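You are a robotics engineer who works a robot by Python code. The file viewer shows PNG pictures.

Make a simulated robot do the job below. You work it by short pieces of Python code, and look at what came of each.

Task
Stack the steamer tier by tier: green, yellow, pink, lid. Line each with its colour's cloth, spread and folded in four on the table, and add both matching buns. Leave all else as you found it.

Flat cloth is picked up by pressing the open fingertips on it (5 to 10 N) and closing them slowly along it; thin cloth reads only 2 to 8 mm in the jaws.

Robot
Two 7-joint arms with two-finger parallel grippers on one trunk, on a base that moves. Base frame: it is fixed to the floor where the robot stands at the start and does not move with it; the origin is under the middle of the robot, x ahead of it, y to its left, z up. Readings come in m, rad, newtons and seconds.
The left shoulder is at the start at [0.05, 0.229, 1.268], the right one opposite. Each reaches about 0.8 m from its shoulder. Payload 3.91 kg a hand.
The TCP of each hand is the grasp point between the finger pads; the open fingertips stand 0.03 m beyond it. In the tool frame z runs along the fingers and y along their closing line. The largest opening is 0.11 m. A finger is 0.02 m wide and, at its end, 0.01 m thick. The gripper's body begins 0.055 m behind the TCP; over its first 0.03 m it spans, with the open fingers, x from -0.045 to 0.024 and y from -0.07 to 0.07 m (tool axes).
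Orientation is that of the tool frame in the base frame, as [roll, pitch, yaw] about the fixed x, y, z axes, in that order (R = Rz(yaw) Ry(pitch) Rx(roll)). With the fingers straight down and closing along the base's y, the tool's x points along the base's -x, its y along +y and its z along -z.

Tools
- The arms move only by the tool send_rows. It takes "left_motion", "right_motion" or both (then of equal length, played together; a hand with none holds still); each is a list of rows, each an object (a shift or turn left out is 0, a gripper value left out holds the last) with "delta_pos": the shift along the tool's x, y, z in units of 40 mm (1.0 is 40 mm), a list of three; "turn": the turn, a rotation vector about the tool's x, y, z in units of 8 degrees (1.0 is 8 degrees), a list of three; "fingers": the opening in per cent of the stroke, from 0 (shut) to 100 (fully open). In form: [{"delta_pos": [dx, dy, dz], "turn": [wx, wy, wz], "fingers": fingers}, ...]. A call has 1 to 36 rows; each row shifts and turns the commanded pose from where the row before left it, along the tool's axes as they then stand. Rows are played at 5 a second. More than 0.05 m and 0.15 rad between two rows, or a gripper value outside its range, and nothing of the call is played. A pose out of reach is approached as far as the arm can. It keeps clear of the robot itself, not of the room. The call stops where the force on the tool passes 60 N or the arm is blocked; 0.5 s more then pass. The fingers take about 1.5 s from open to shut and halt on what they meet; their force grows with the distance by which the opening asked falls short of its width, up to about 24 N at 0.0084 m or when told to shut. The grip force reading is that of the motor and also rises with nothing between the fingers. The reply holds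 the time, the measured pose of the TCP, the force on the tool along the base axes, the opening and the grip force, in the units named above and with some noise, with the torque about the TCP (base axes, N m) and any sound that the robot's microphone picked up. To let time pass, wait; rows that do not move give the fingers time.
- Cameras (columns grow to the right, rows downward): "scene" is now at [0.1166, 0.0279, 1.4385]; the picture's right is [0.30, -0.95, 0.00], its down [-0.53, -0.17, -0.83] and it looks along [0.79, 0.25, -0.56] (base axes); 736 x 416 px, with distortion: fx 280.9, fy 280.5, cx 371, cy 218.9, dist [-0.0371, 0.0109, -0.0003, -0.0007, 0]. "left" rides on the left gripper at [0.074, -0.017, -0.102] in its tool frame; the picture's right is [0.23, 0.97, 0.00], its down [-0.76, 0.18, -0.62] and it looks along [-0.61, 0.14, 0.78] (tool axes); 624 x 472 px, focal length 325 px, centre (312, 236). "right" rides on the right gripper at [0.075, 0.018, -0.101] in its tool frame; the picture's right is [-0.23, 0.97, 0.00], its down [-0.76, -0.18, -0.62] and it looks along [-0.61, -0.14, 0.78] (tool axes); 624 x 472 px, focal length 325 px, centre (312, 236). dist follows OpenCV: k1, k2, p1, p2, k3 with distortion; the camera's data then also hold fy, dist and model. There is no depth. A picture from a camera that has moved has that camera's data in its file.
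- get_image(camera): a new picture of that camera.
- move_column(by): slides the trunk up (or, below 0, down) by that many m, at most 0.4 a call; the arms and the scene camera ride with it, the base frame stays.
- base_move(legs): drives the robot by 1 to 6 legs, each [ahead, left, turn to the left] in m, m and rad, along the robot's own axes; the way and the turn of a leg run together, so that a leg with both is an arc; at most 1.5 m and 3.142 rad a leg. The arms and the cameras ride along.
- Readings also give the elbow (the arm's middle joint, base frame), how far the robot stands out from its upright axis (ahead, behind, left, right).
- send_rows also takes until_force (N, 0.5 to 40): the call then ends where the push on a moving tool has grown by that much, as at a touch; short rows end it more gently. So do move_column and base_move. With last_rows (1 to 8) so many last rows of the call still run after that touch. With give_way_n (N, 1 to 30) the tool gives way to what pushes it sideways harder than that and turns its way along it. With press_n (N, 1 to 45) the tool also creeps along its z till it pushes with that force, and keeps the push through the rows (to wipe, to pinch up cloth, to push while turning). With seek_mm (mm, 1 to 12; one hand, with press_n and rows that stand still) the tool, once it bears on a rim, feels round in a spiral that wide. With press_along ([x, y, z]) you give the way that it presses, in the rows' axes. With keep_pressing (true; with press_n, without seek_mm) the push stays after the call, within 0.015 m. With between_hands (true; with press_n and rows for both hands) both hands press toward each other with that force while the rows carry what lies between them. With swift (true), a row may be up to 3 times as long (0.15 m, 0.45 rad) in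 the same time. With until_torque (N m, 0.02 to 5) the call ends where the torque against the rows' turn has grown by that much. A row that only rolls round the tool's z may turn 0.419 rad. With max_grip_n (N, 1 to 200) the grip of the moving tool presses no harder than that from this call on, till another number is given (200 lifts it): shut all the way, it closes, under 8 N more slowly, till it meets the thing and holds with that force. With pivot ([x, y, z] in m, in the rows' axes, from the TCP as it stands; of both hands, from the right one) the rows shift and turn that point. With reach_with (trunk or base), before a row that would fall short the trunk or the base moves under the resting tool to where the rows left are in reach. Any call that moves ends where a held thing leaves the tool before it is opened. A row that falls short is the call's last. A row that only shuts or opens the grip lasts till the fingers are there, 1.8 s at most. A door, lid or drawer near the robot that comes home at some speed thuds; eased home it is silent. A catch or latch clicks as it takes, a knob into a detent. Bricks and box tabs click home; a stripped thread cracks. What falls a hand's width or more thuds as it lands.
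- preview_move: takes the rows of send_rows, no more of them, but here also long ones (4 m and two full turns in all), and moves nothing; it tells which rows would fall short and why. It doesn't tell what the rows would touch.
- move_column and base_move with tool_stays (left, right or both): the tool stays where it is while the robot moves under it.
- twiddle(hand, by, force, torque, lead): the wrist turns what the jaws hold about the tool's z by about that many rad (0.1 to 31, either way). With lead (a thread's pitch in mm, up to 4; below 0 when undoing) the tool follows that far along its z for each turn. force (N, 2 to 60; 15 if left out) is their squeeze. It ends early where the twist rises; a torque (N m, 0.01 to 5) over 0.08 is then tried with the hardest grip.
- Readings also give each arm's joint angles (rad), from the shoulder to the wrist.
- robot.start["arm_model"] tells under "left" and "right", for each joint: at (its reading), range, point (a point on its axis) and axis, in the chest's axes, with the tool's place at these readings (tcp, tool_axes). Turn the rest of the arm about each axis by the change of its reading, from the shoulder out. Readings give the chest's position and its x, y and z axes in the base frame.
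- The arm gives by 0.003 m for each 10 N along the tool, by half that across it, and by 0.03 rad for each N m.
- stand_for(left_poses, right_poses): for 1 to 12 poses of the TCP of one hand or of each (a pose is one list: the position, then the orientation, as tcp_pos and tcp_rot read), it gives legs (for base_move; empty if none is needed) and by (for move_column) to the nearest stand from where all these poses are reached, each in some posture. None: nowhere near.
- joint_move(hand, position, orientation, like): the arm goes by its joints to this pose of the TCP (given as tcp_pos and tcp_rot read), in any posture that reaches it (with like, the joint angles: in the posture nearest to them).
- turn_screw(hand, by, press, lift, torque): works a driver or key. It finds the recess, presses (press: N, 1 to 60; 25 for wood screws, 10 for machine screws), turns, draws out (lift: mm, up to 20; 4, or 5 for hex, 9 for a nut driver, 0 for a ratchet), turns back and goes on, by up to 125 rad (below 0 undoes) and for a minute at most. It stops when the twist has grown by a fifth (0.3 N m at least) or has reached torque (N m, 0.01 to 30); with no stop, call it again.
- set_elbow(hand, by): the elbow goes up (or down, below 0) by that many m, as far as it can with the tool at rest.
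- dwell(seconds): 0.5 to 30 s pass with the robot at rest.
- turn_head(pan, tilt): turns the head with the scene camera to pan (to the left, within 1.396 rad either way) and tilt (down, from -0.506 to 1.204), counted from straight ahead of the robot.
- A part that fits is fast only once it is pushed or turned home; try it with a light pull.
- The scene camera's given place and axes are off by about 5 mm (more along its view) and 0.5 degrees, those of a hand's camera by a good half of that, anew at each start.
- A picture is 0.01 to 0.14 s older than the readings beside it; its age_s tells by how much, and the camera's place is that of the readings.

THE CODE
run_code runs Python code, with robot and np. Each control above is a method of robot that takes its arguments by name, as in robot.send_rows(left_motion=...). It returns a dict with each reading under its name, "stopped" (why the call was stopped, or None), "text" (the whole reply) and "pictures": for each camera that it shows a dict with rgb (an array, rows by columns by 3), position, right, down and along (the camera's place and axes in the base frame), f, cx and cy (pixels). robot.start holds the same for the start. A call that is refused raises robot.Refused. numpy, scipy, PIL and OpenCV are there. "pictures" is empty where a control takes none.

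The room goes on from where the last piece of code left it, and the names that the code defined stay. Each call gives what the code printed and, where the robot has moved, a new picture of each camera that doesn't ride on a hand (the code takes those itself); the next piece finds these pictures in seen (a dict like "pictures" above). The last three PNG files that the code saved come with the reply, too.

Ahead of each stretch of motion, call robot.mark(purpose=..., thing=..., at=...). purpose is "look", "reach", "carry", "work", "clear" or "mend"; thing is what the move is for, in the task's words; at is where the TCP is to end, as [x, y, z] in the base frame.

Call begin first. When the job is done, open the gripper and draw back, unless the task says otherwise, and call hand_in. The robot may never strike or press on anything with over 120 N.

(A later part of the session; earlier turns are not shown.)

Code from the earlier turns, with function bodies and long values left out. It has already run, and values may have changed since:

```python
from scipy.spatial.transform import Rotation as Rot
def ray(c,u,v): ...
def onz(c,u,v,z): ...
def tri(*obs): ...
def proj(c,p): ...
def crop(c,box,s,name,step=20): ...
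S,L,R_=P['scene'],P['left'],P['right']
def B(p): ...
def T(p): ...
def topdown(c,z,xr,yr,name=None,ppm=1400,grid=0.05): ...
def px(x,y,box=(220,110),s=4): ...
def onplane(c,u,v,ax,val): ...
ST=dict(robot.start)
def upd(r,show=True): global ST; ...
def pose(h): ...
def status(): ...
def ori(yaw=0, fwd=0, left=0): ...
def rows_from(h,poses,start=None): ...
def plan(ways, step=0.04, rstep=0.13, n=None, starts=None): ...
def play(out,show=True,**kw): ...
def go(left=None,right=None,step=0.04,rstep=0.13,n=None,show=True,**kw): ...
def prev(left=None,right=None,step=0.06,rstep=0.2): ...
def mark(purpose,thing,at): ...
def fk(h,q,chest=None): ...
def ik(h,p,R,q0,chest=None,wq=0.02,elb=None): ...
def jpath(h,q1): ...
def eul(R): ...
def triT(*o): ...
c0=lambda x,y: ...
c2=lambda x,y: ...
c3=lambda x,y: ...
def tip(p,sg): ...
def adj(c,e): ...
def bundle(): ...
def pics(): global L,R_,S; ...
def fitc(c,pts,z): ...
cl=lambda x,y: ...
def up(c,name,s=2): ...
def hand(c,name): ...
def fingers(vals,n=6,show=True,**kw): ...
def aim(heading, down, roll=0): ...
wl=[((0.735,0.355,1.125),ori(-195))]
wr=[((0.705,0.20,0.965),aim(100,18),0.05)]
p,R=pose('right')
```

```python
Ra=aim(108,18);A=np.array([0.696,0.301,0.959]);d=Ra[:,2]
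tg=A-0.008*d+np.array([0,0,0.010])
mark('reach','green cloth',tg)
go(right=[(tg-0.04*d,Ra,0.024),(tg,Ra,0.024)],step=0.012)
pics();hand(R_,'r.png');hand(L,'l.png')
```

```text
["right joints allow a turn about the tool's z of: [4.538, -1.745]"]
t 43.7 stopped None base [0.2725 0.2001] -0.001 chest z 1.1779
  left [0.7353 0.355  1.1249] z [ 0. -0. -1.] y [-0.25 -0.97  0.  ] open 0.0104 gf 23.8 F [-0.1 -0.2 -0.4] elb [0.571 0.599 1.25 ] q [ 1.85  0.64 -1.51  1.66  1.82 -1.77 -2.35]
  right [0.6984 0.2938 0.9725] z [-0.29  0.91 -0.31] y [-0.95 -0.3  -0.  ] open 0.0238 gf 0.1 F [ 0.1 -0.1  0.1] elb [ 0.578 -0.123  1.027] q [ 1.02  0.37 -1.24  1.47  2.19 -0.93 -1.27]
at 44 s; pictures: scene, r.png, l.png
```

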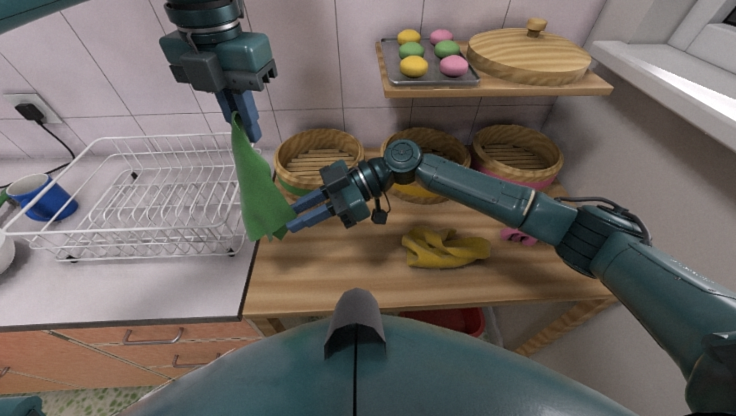

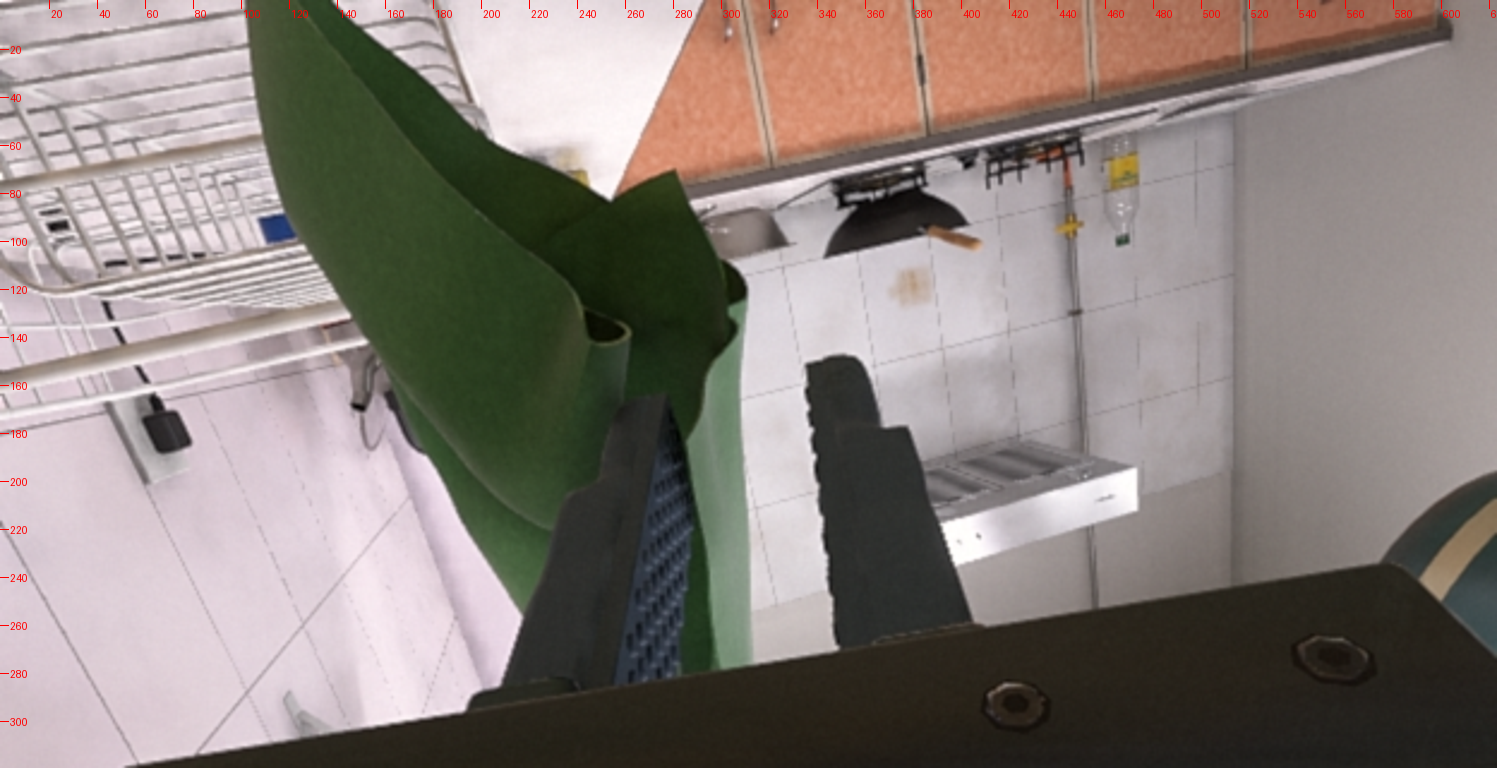

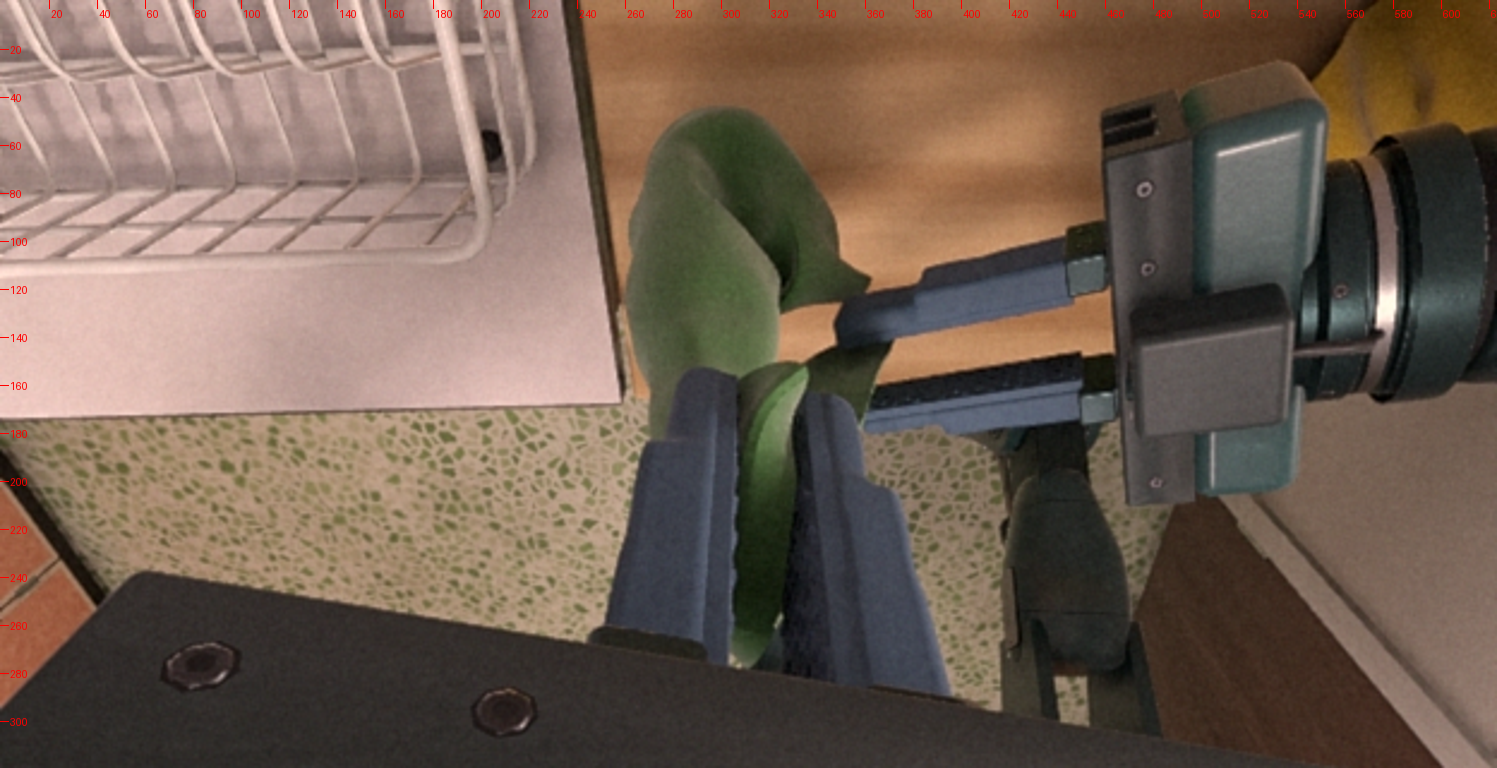

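```python
def tool(h,p):
    q,R=pose(h);return R.T@(np.array(p)-q)
a,e=triT((R_,286,183),(L,371,142));print(a,e,tool('right',a))
for z in(0.95,0.96,0.97):
    a=T(onz(L,371,142,z));print(a,tool('right',a),proj(R_,B(a)))
crop(R_,(230,110,370,280),6,'r.png',10);crop(L,(310,100,410,200),8,'l.png',10);crop(S,(260,180,340,250),10,'s.png',10)
```

```text
[0.6985 0.306  0.959 ] [0.003, 0.003] [ 0.0093 -0.0038  0.0152]
[0.6915 0.3036 0.95  ] [0.0179 0.0036 0.0178] [[305.8355 158.923 ]]
[0.6957 0.3055 0.96  ] [ 0.0082 -0.0009  0.0152] [[300.4981 185.2284]]
[0.6999 0.3073 0.97  ] [-0.0014 -0.0055  0.0126] [[295.5052 209.8364]]
at 44 s; pictures: r.png, l.png, s.png
```

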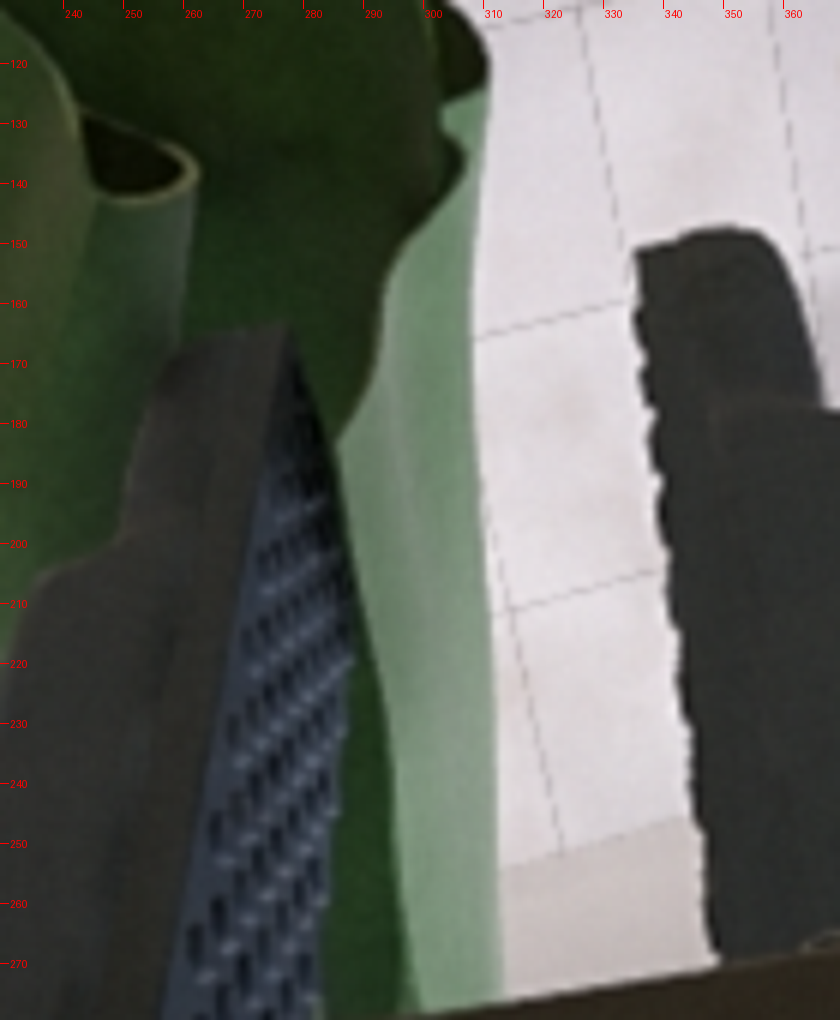

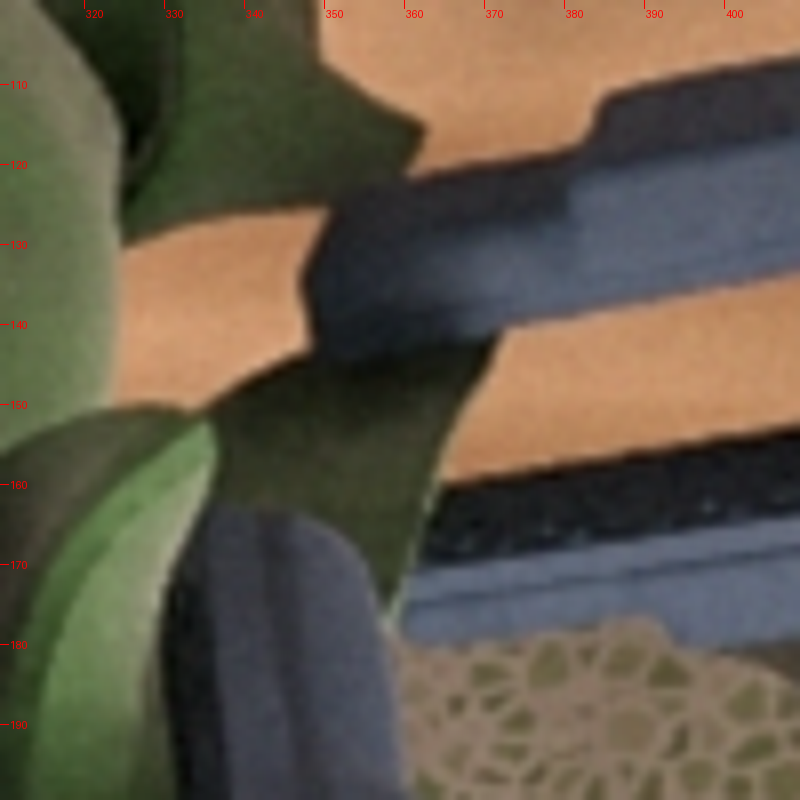

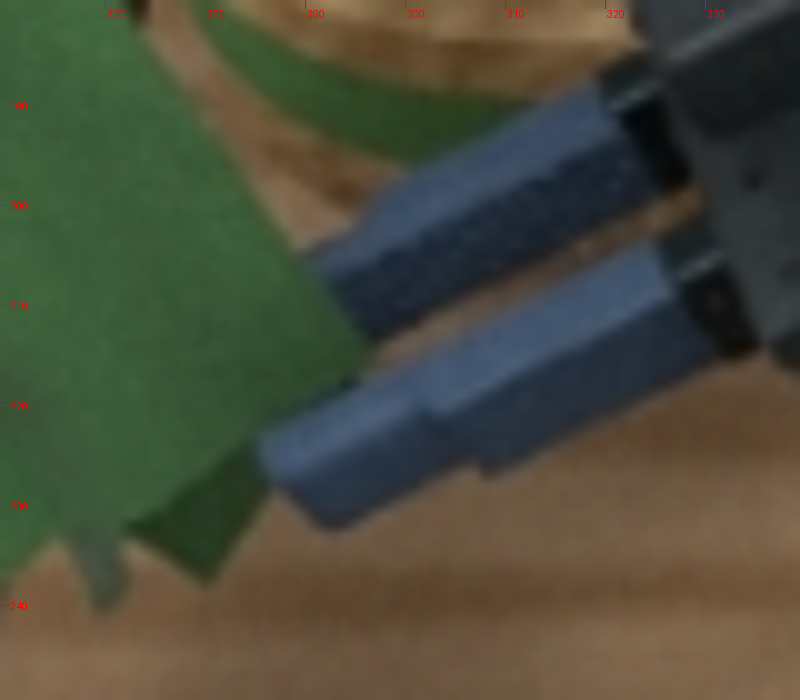

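```python
p,R=pose('right')
mark('work','green cloth',p)
go(right=[(p+R@np.array([0.002,0,0.006]),None,0.012),(None,None,0.0)],n=4,show=False)
r=fingers({'right':0},2)
wl=[((0.70,0.36,1.09),ori(-150)),((0.67,0.355,1.07),ori(-90))]
wr=[((0.68,0.24,1.02),ori(98,0,50)),((0.67,0.185,1.075),ori(90,0,25))]
prev(left=wl,right=wr)
if ST['right_opening']>0.001:
    mark('work','green cloth',wr[-1][0])
    go(left=wl,right=wr,step=0.02,rstep=0.11)
pics();crop(S,(190,100,440,320),4,'s.png',10);hand(R_,'r.png');hand(L,'l.png')
```

```text
['left_mean force: [-0.06, -0.15, -0.4]', 'right_mean force: [0.24, 0.08, -0.07]', "right joints allow a turn about the tool's z of: [4.538, -1.745]"]
t 46.3 stopped None base [0.2725 0.2   ] -0.001 chest z 1.1779
  left [0.7353 0.3549 1.125 ] z [ 0. -0. -1.] y [-0.25 -0.97  0.  ] open 0.0104 gf 23.8 F [-0.1 -0.2 -0.4] elb [0.571 0.599 1.25 ] q [ 1.85  0.64 -1.51  1.66  1.82 -1.77 -2.35]
  right [0.6969 0.298  0.9686] z [-0.29  0.91 -0.31] y [-0.95 -0.3  -0.  ] open 0.0018 gf 23.8 F [ 0.1 -0.  -0.1] elb [ 0.578 -0.119  1.025] q [ 1.01  0.36 -1.24  1.46  2.18 -0.92 -1.27]
['left_mean force: [-0.07, -0.15, -0.4]', 'right_mean force: [0.21, 0.05, -0.04]']
every row is in reach
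["left joints allow a turn about the tool's z of: [2.618, -3.665]", "right joints allow a turn about the tool's z of: [3.84, -2.793]"]
t 50.4 stopped None base [0.2725 0.2001] -0.001 chest z 1.1776
  left [0.6695 0.356  1.0697] z [-0.    0.01 -1.  ] y [ 1. -0. -0.] open 0.0102 gf 24.3 F [ 0.3 -0.1 -0.2] elb [0.547 0.63  1.249] q [ 1.88  0.77 -1.67  1.99  1.83 -1.59 -0.36]
  right [0.6703 0.185  1.0751] z [ 0.    0.42 -0.91] y [-1.   -0.01 -0.  ] open 0.0018 gf 23.3 F [ 0.1 -0.  -0.3] elb [ 0.59  -0.183  1.217] q [ 1.71  0.58 -1.51  1.94  1.82 -1.23 -0.22]
at 51 s; pictures: scene, s.png, r.png, l.png
```

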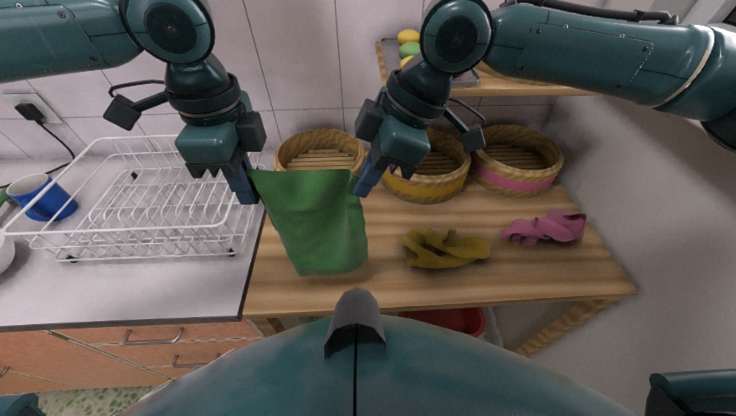

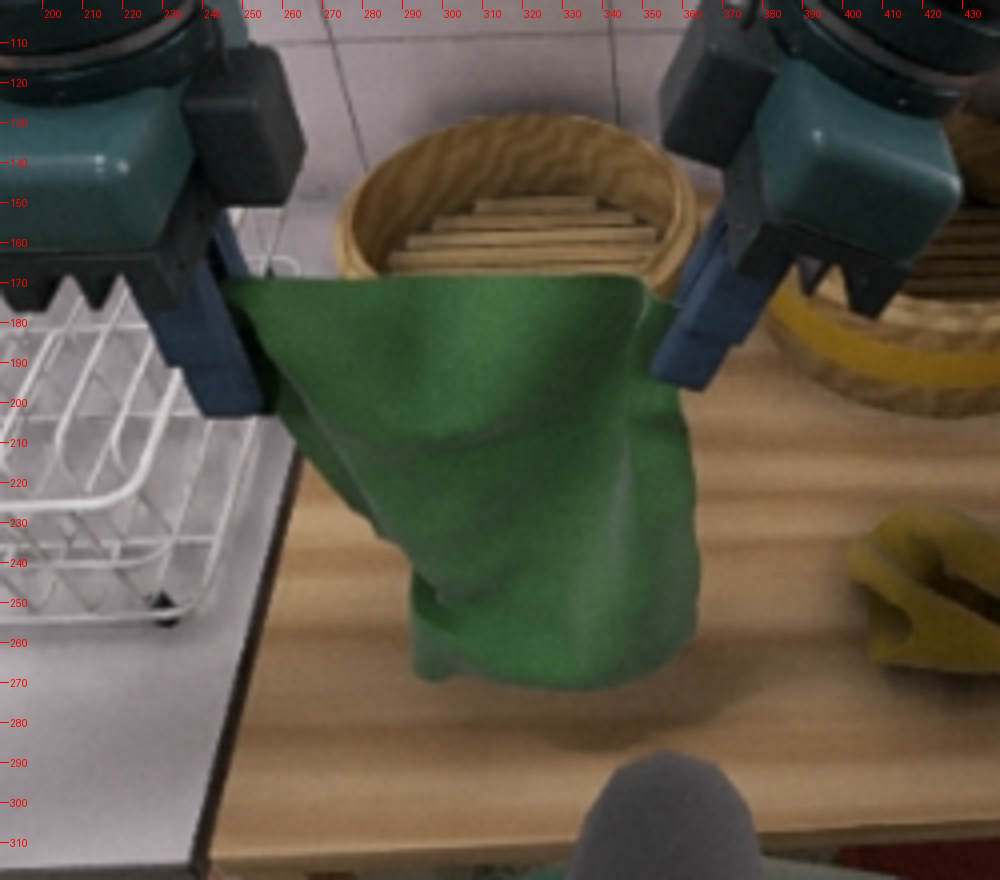

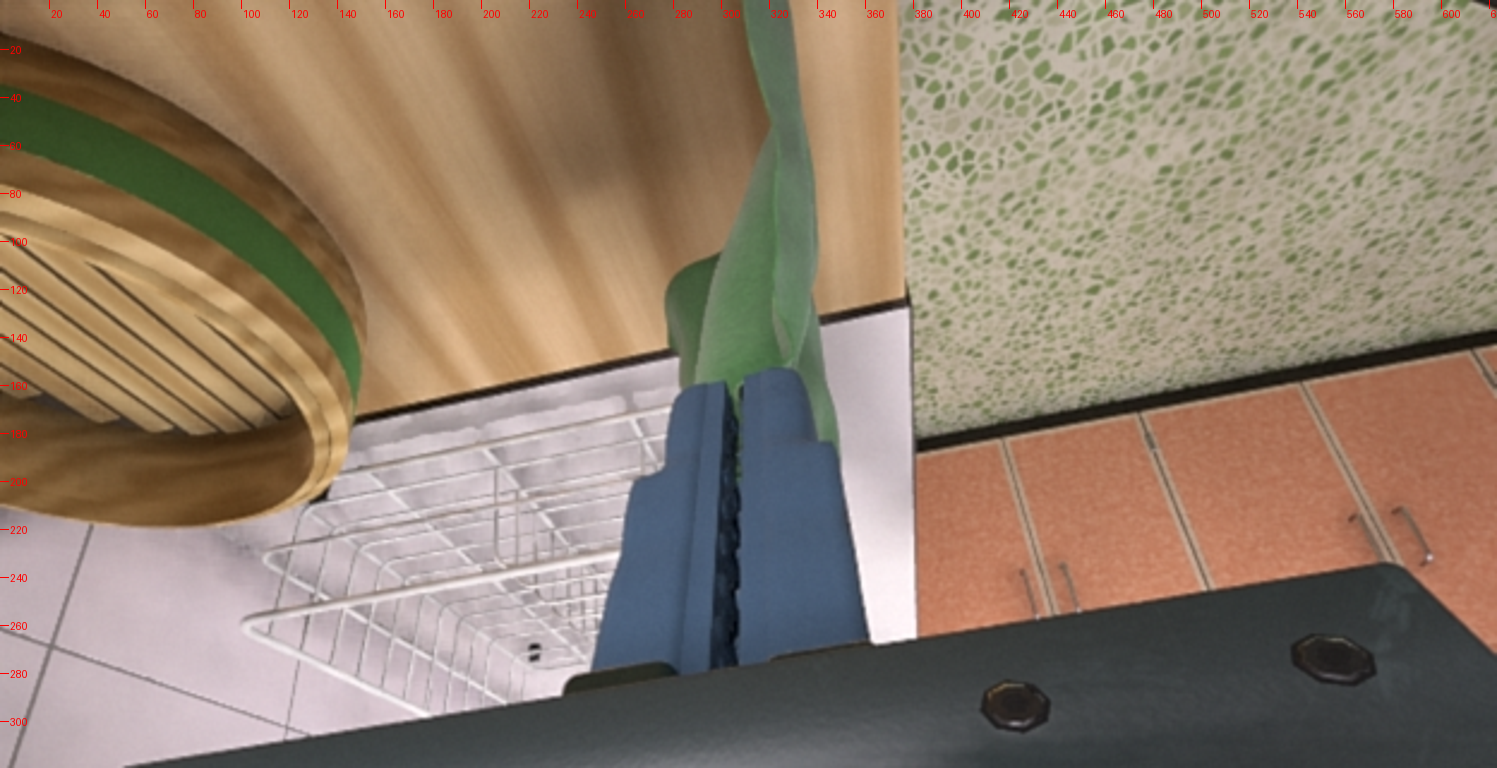

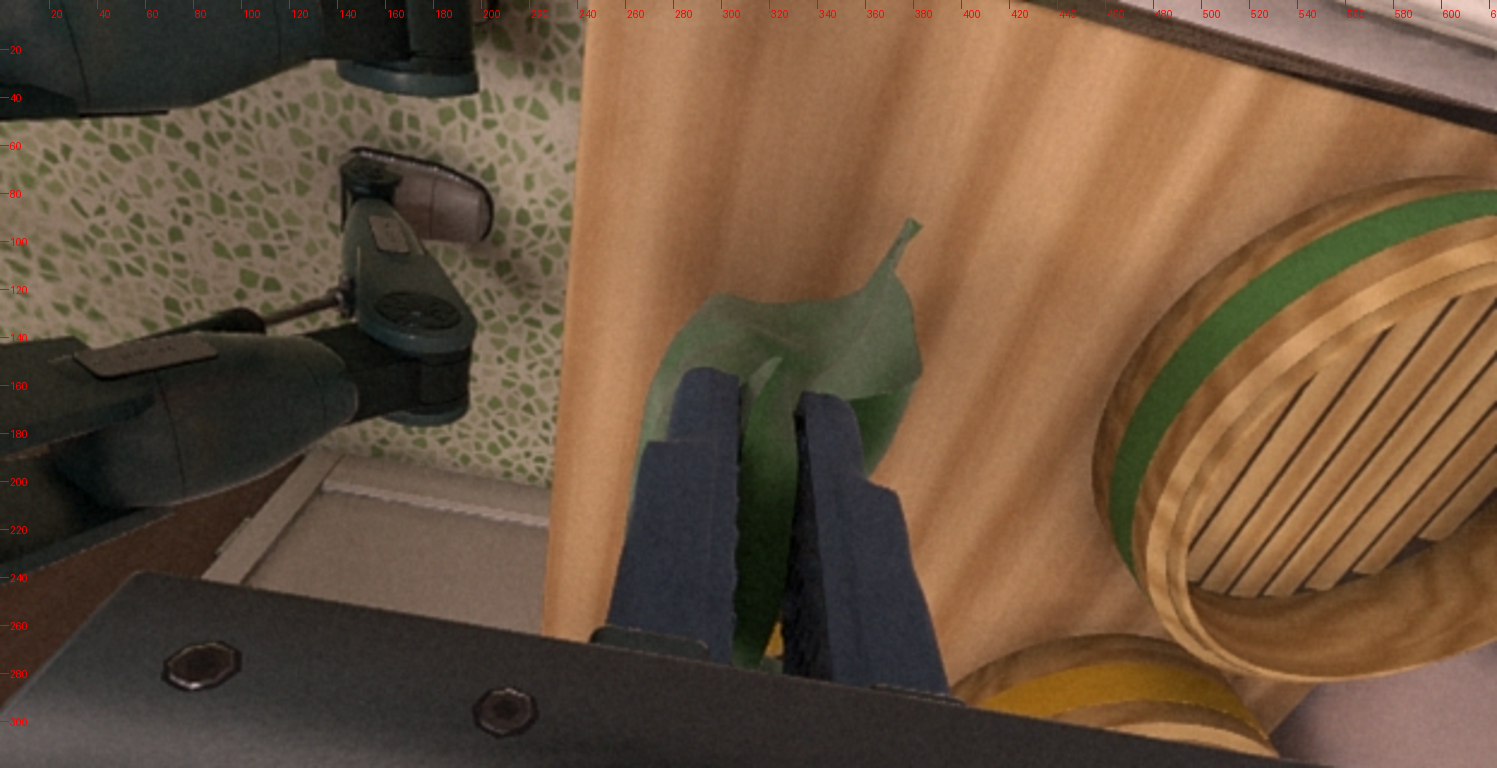

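```python
mark('work','green cloth',[0.67,0.13,1.075])
go(right=[((0.67,0.115,1.075),None)],step=0.005,until_force=1.5)
pics();crop(S,(190,100,460,320),4,'s.png',10);hand(R_,'r.png');hand(L,'l.png')
```

```text
["right joints allow a turn about the tool's z of: [4.014, -2.618]", "stopped in row 10 (right hand): the force on the tool changed by as much as was asked; the commanded pose now lies on the row's line, as far along as the tool got"]
t 53.5 stopped stopped in row 10 (right hand): the force on the tool changed by as much as was asked; the commanded pose now lies on the row's line, as far along as the tool got base [0.2725 0.2   ] -0.001 chest z 1.1789
  left [0.6699 0.3557 1.0696] z [-0.    0.01 -1.  ] y [ 1. -0. -0.] open 0.0102 gf 24.1 F [ 0.1 -1.2 -0.2] elb [0.548 0.629 1.25 ] q [ 1.88  0.76 -1.67  1.99  1.82 -1.59 -0.36]
  right [0.6705 0.1495 1.0753] z [ 0.    0.42 -0.91] y [-1.   -0.01 -0.  ] open 0.0018 gf 23.7 F [0.1 1.  0. ] elb [ 0.572 -0.213  1.214] q [ 1.7   0.7  -1.5   1.98  1.85 -1.25 -0.29]
at 54 s; pictures: scene, s.png, r.png, l.png
```

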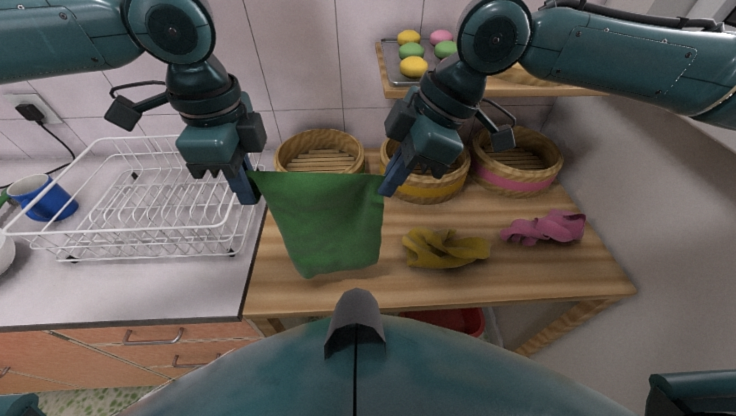

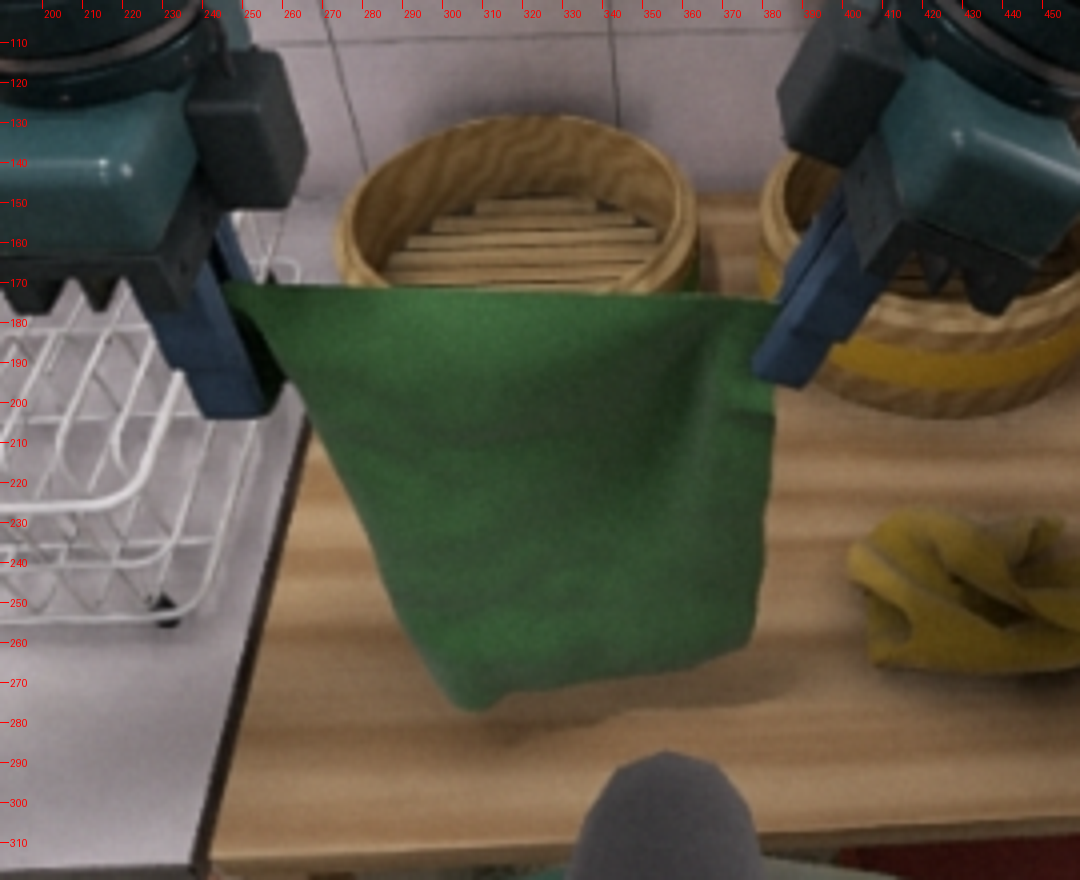

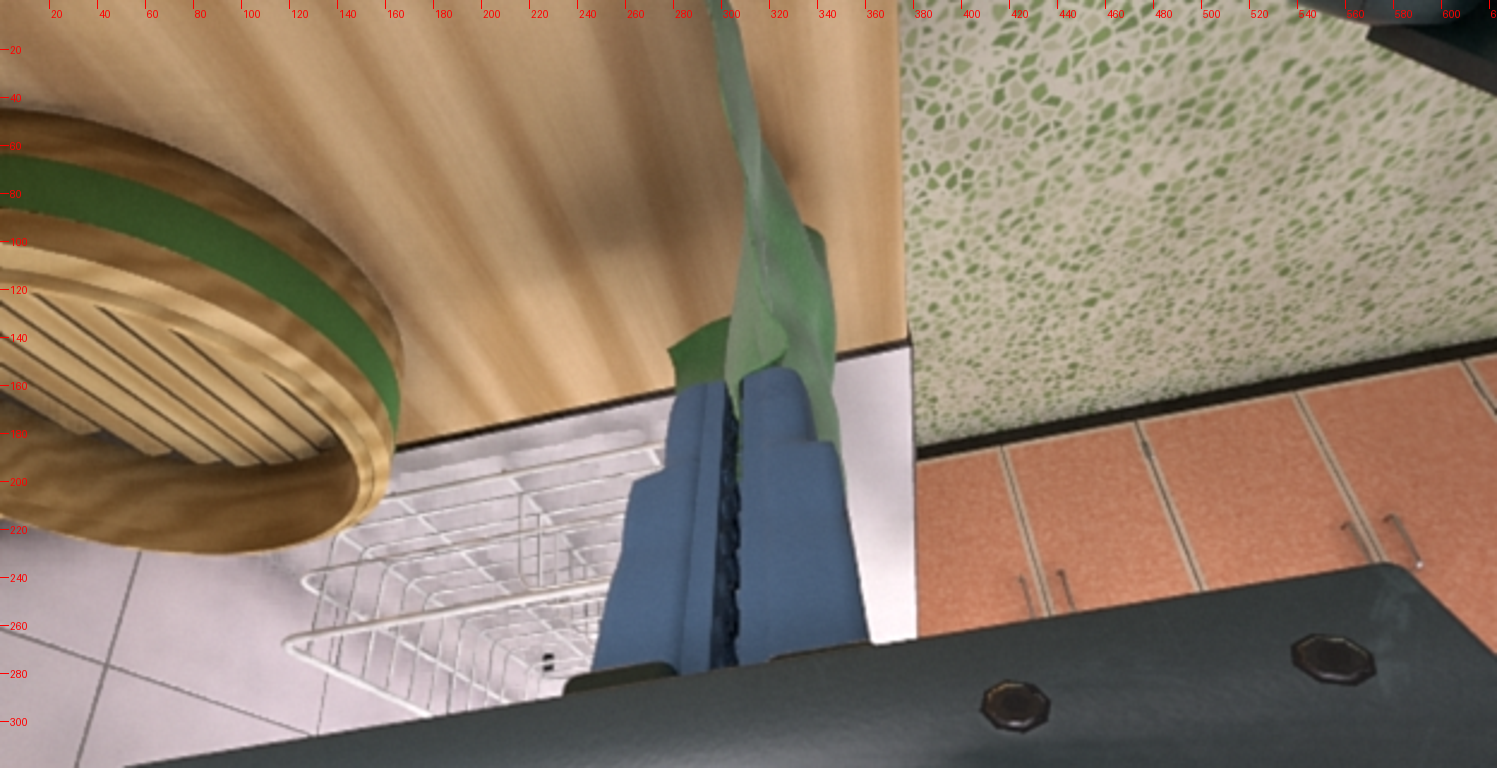

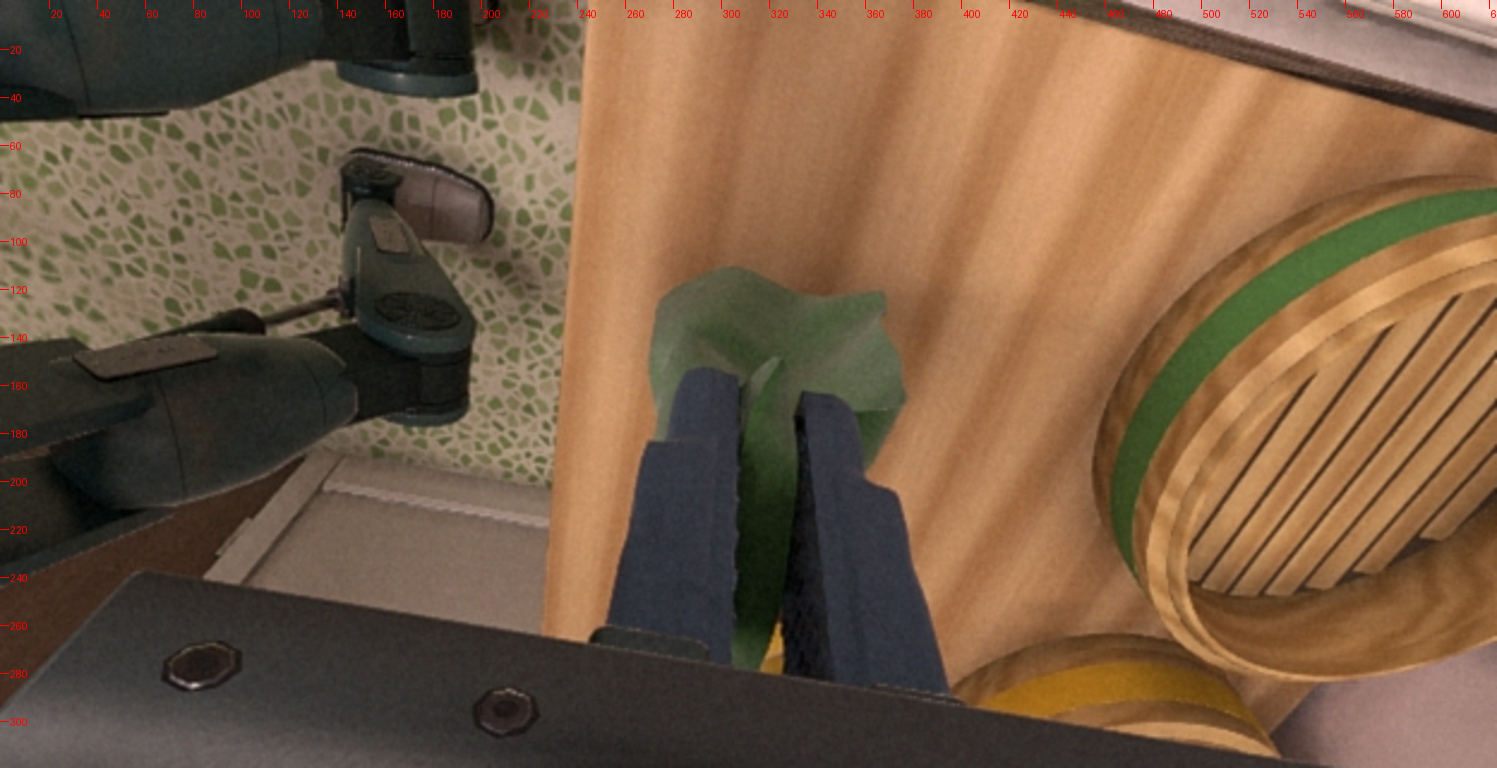

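```python
wl=[((0.75,0.368,1.075),ori(-75,10)),((0.83,0.37,1.065),ori(-60,20))]
wr=[((0.75,0.165,1.08),ori(90,10,25)),((0.83,0.168,1.07),ori(90,20,25))]
prev(left=wl,right=wr)
mark('work','green cloth',[0.62,0.37,0.835])
go(left=wl,right=wr,step=0.025)
pics();crop(S,(190,100,460,320),4,'s.png',10);hand(R_,'r.png');hand(L,'l.png')
```

```text
every row is in reach
["left joints allow a turn about the tool's z of: [2.793, -3.142]", "right joints allow a turn about the tool's z of: [3.491, -2.443]"]
t 56.7 stopped None base [0.2725 0.2   ] -0.001 chest z 1.1784
  left [0.83   0.3707 1.065 ] z [ 0.34 -0.   -0.94] y [0.81 0.5  0.3 ] open 0.0095 gf 23.0 F [ 0.1  0.1 -0.3] elb [0.572 0.603 1.239] q [ 1.82  0.65 -1.71  1.61  1.48 -1.36 -0.08]
  right [0.8305 0.1676 1.0698] z [ 0.33  0.41 -0.85] y [-0.94  0.07 -0.33] open 0.0018 gf 24.2 F [-0.2 -0.5  0.3] elb [ 0.603 -0.161  1.207] q [ 1.67  0.5  -1.54  1.55  1.56 -1.1  -0.49]
at 57 s; pictures: scene, s.png, r.png, l.png
```

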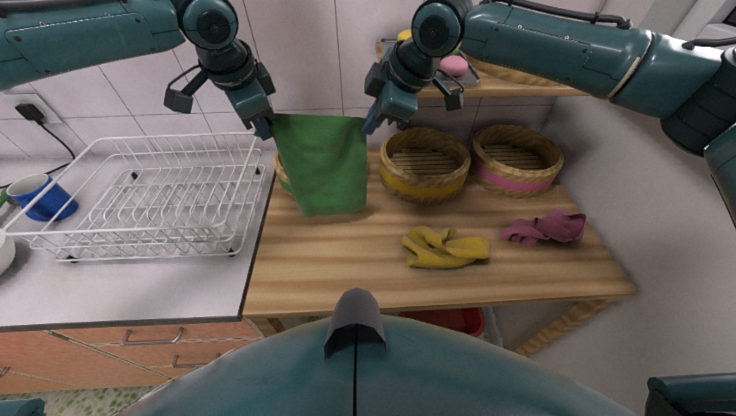

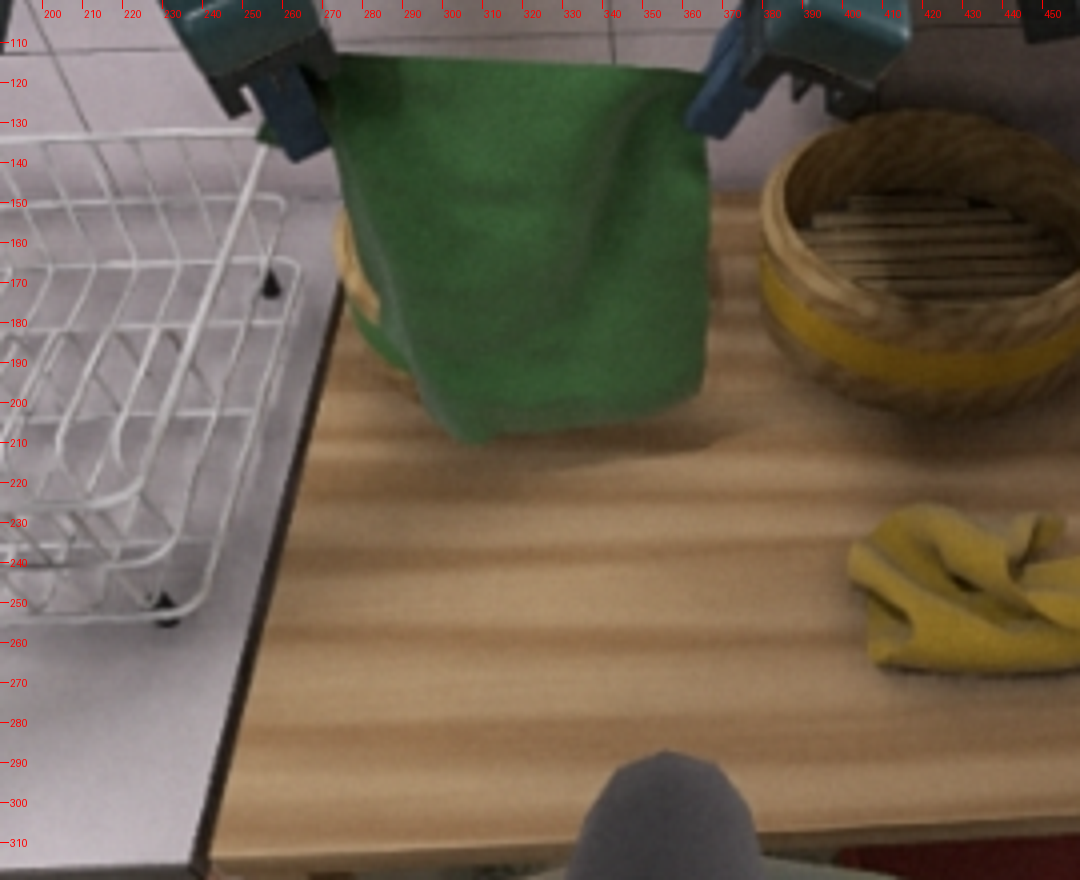

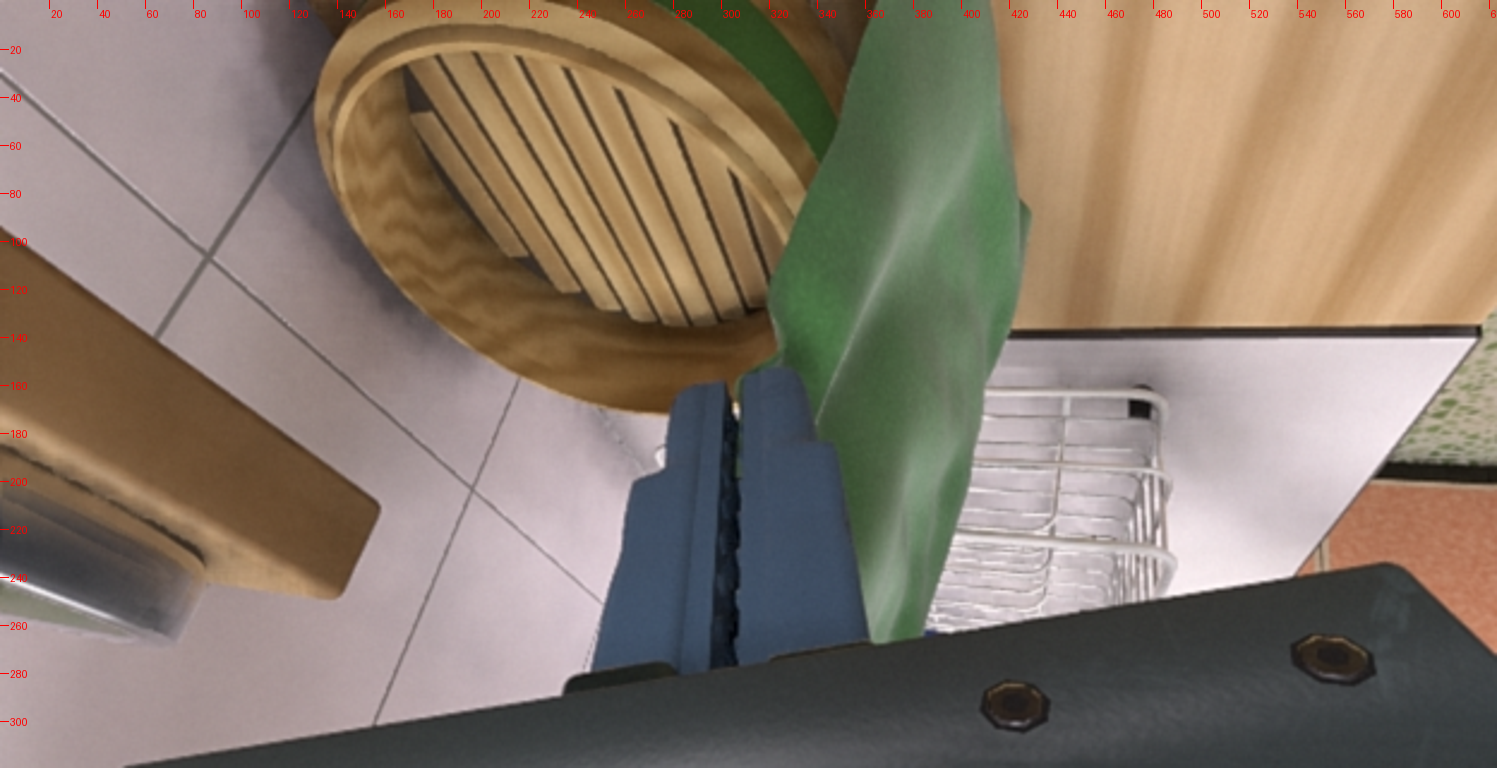

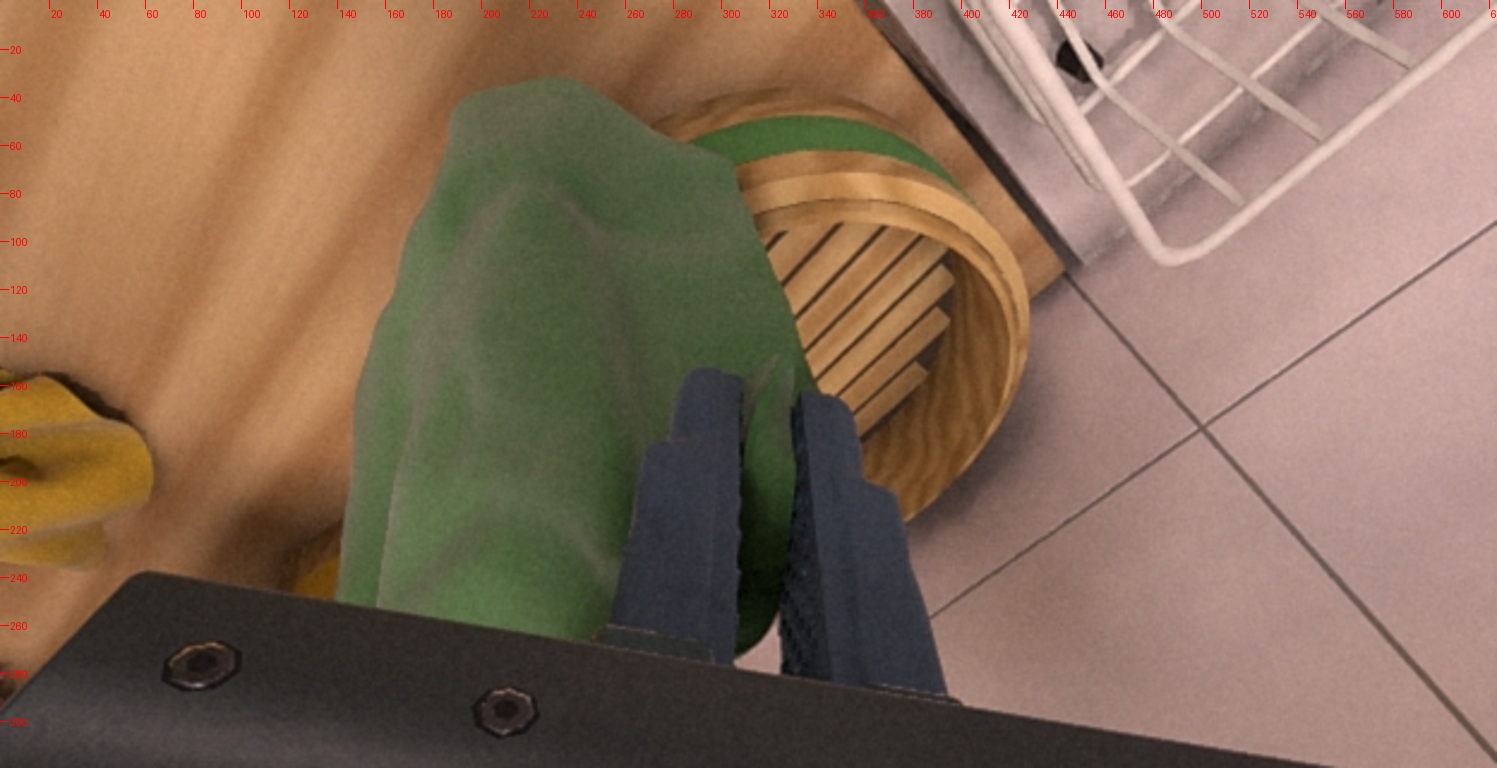

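```python
path=[(0.815,1.035),(0.77,0.975),(0.69,0.895),(0.622,0.836)]
wl=[((x,0.37,z),ori(-65,f)) for (x,z),f in zip(path,(20,20,20,18))]
wr=[((x,0.168,z+dz),ori(90,f,25)) for (x,z),f,dz in zip(path,(20,20,20,18),(0.005,0.005,0.003,0.0))]
prev(left=wl,right=wr)
go(left=wl,right=wr,step=0.018)
pics();crop(S,(190,150,460,340),4,'s.png',10);hand(R_,'r.png');hand(L,'l.png')
```

```text
every row is in reach
["left joints allow a turn about the tool's z of: [3.84, -3.84]", "right joints allow a turn about the tool's z of: [4.014, -4.189]"]
t 62.9 stopped None base [0.2725 0.2001] -0.001 chest z 1.1789
  left [0.6207 0.3701 0.8358] z [ 0.31  0.   -0.95] y [0.86 0.42 0.28] open 0.0096 gf 23.6 F [ 0.   0.2 -0.6] elb [0.539 0.646 1.133] q [ 1.41  0.83 -2.05  2.26  0.74 -1.22  0.54]
  right [0.6205 0.1687 0.8355] z [ 0.3   0.42 -0.86] y [-0.95  0.07 -0.3 ] open 0.0018 gf 24.1 F [-0.2 -0.1  0.4] elb [ 0.561 -0.201  1.077] q [ 1.19  0.65 -1.85  2.16  0.61 -0.94  0.23]
at 63 s; pictures: scene, s.png, r.png, l.png
```

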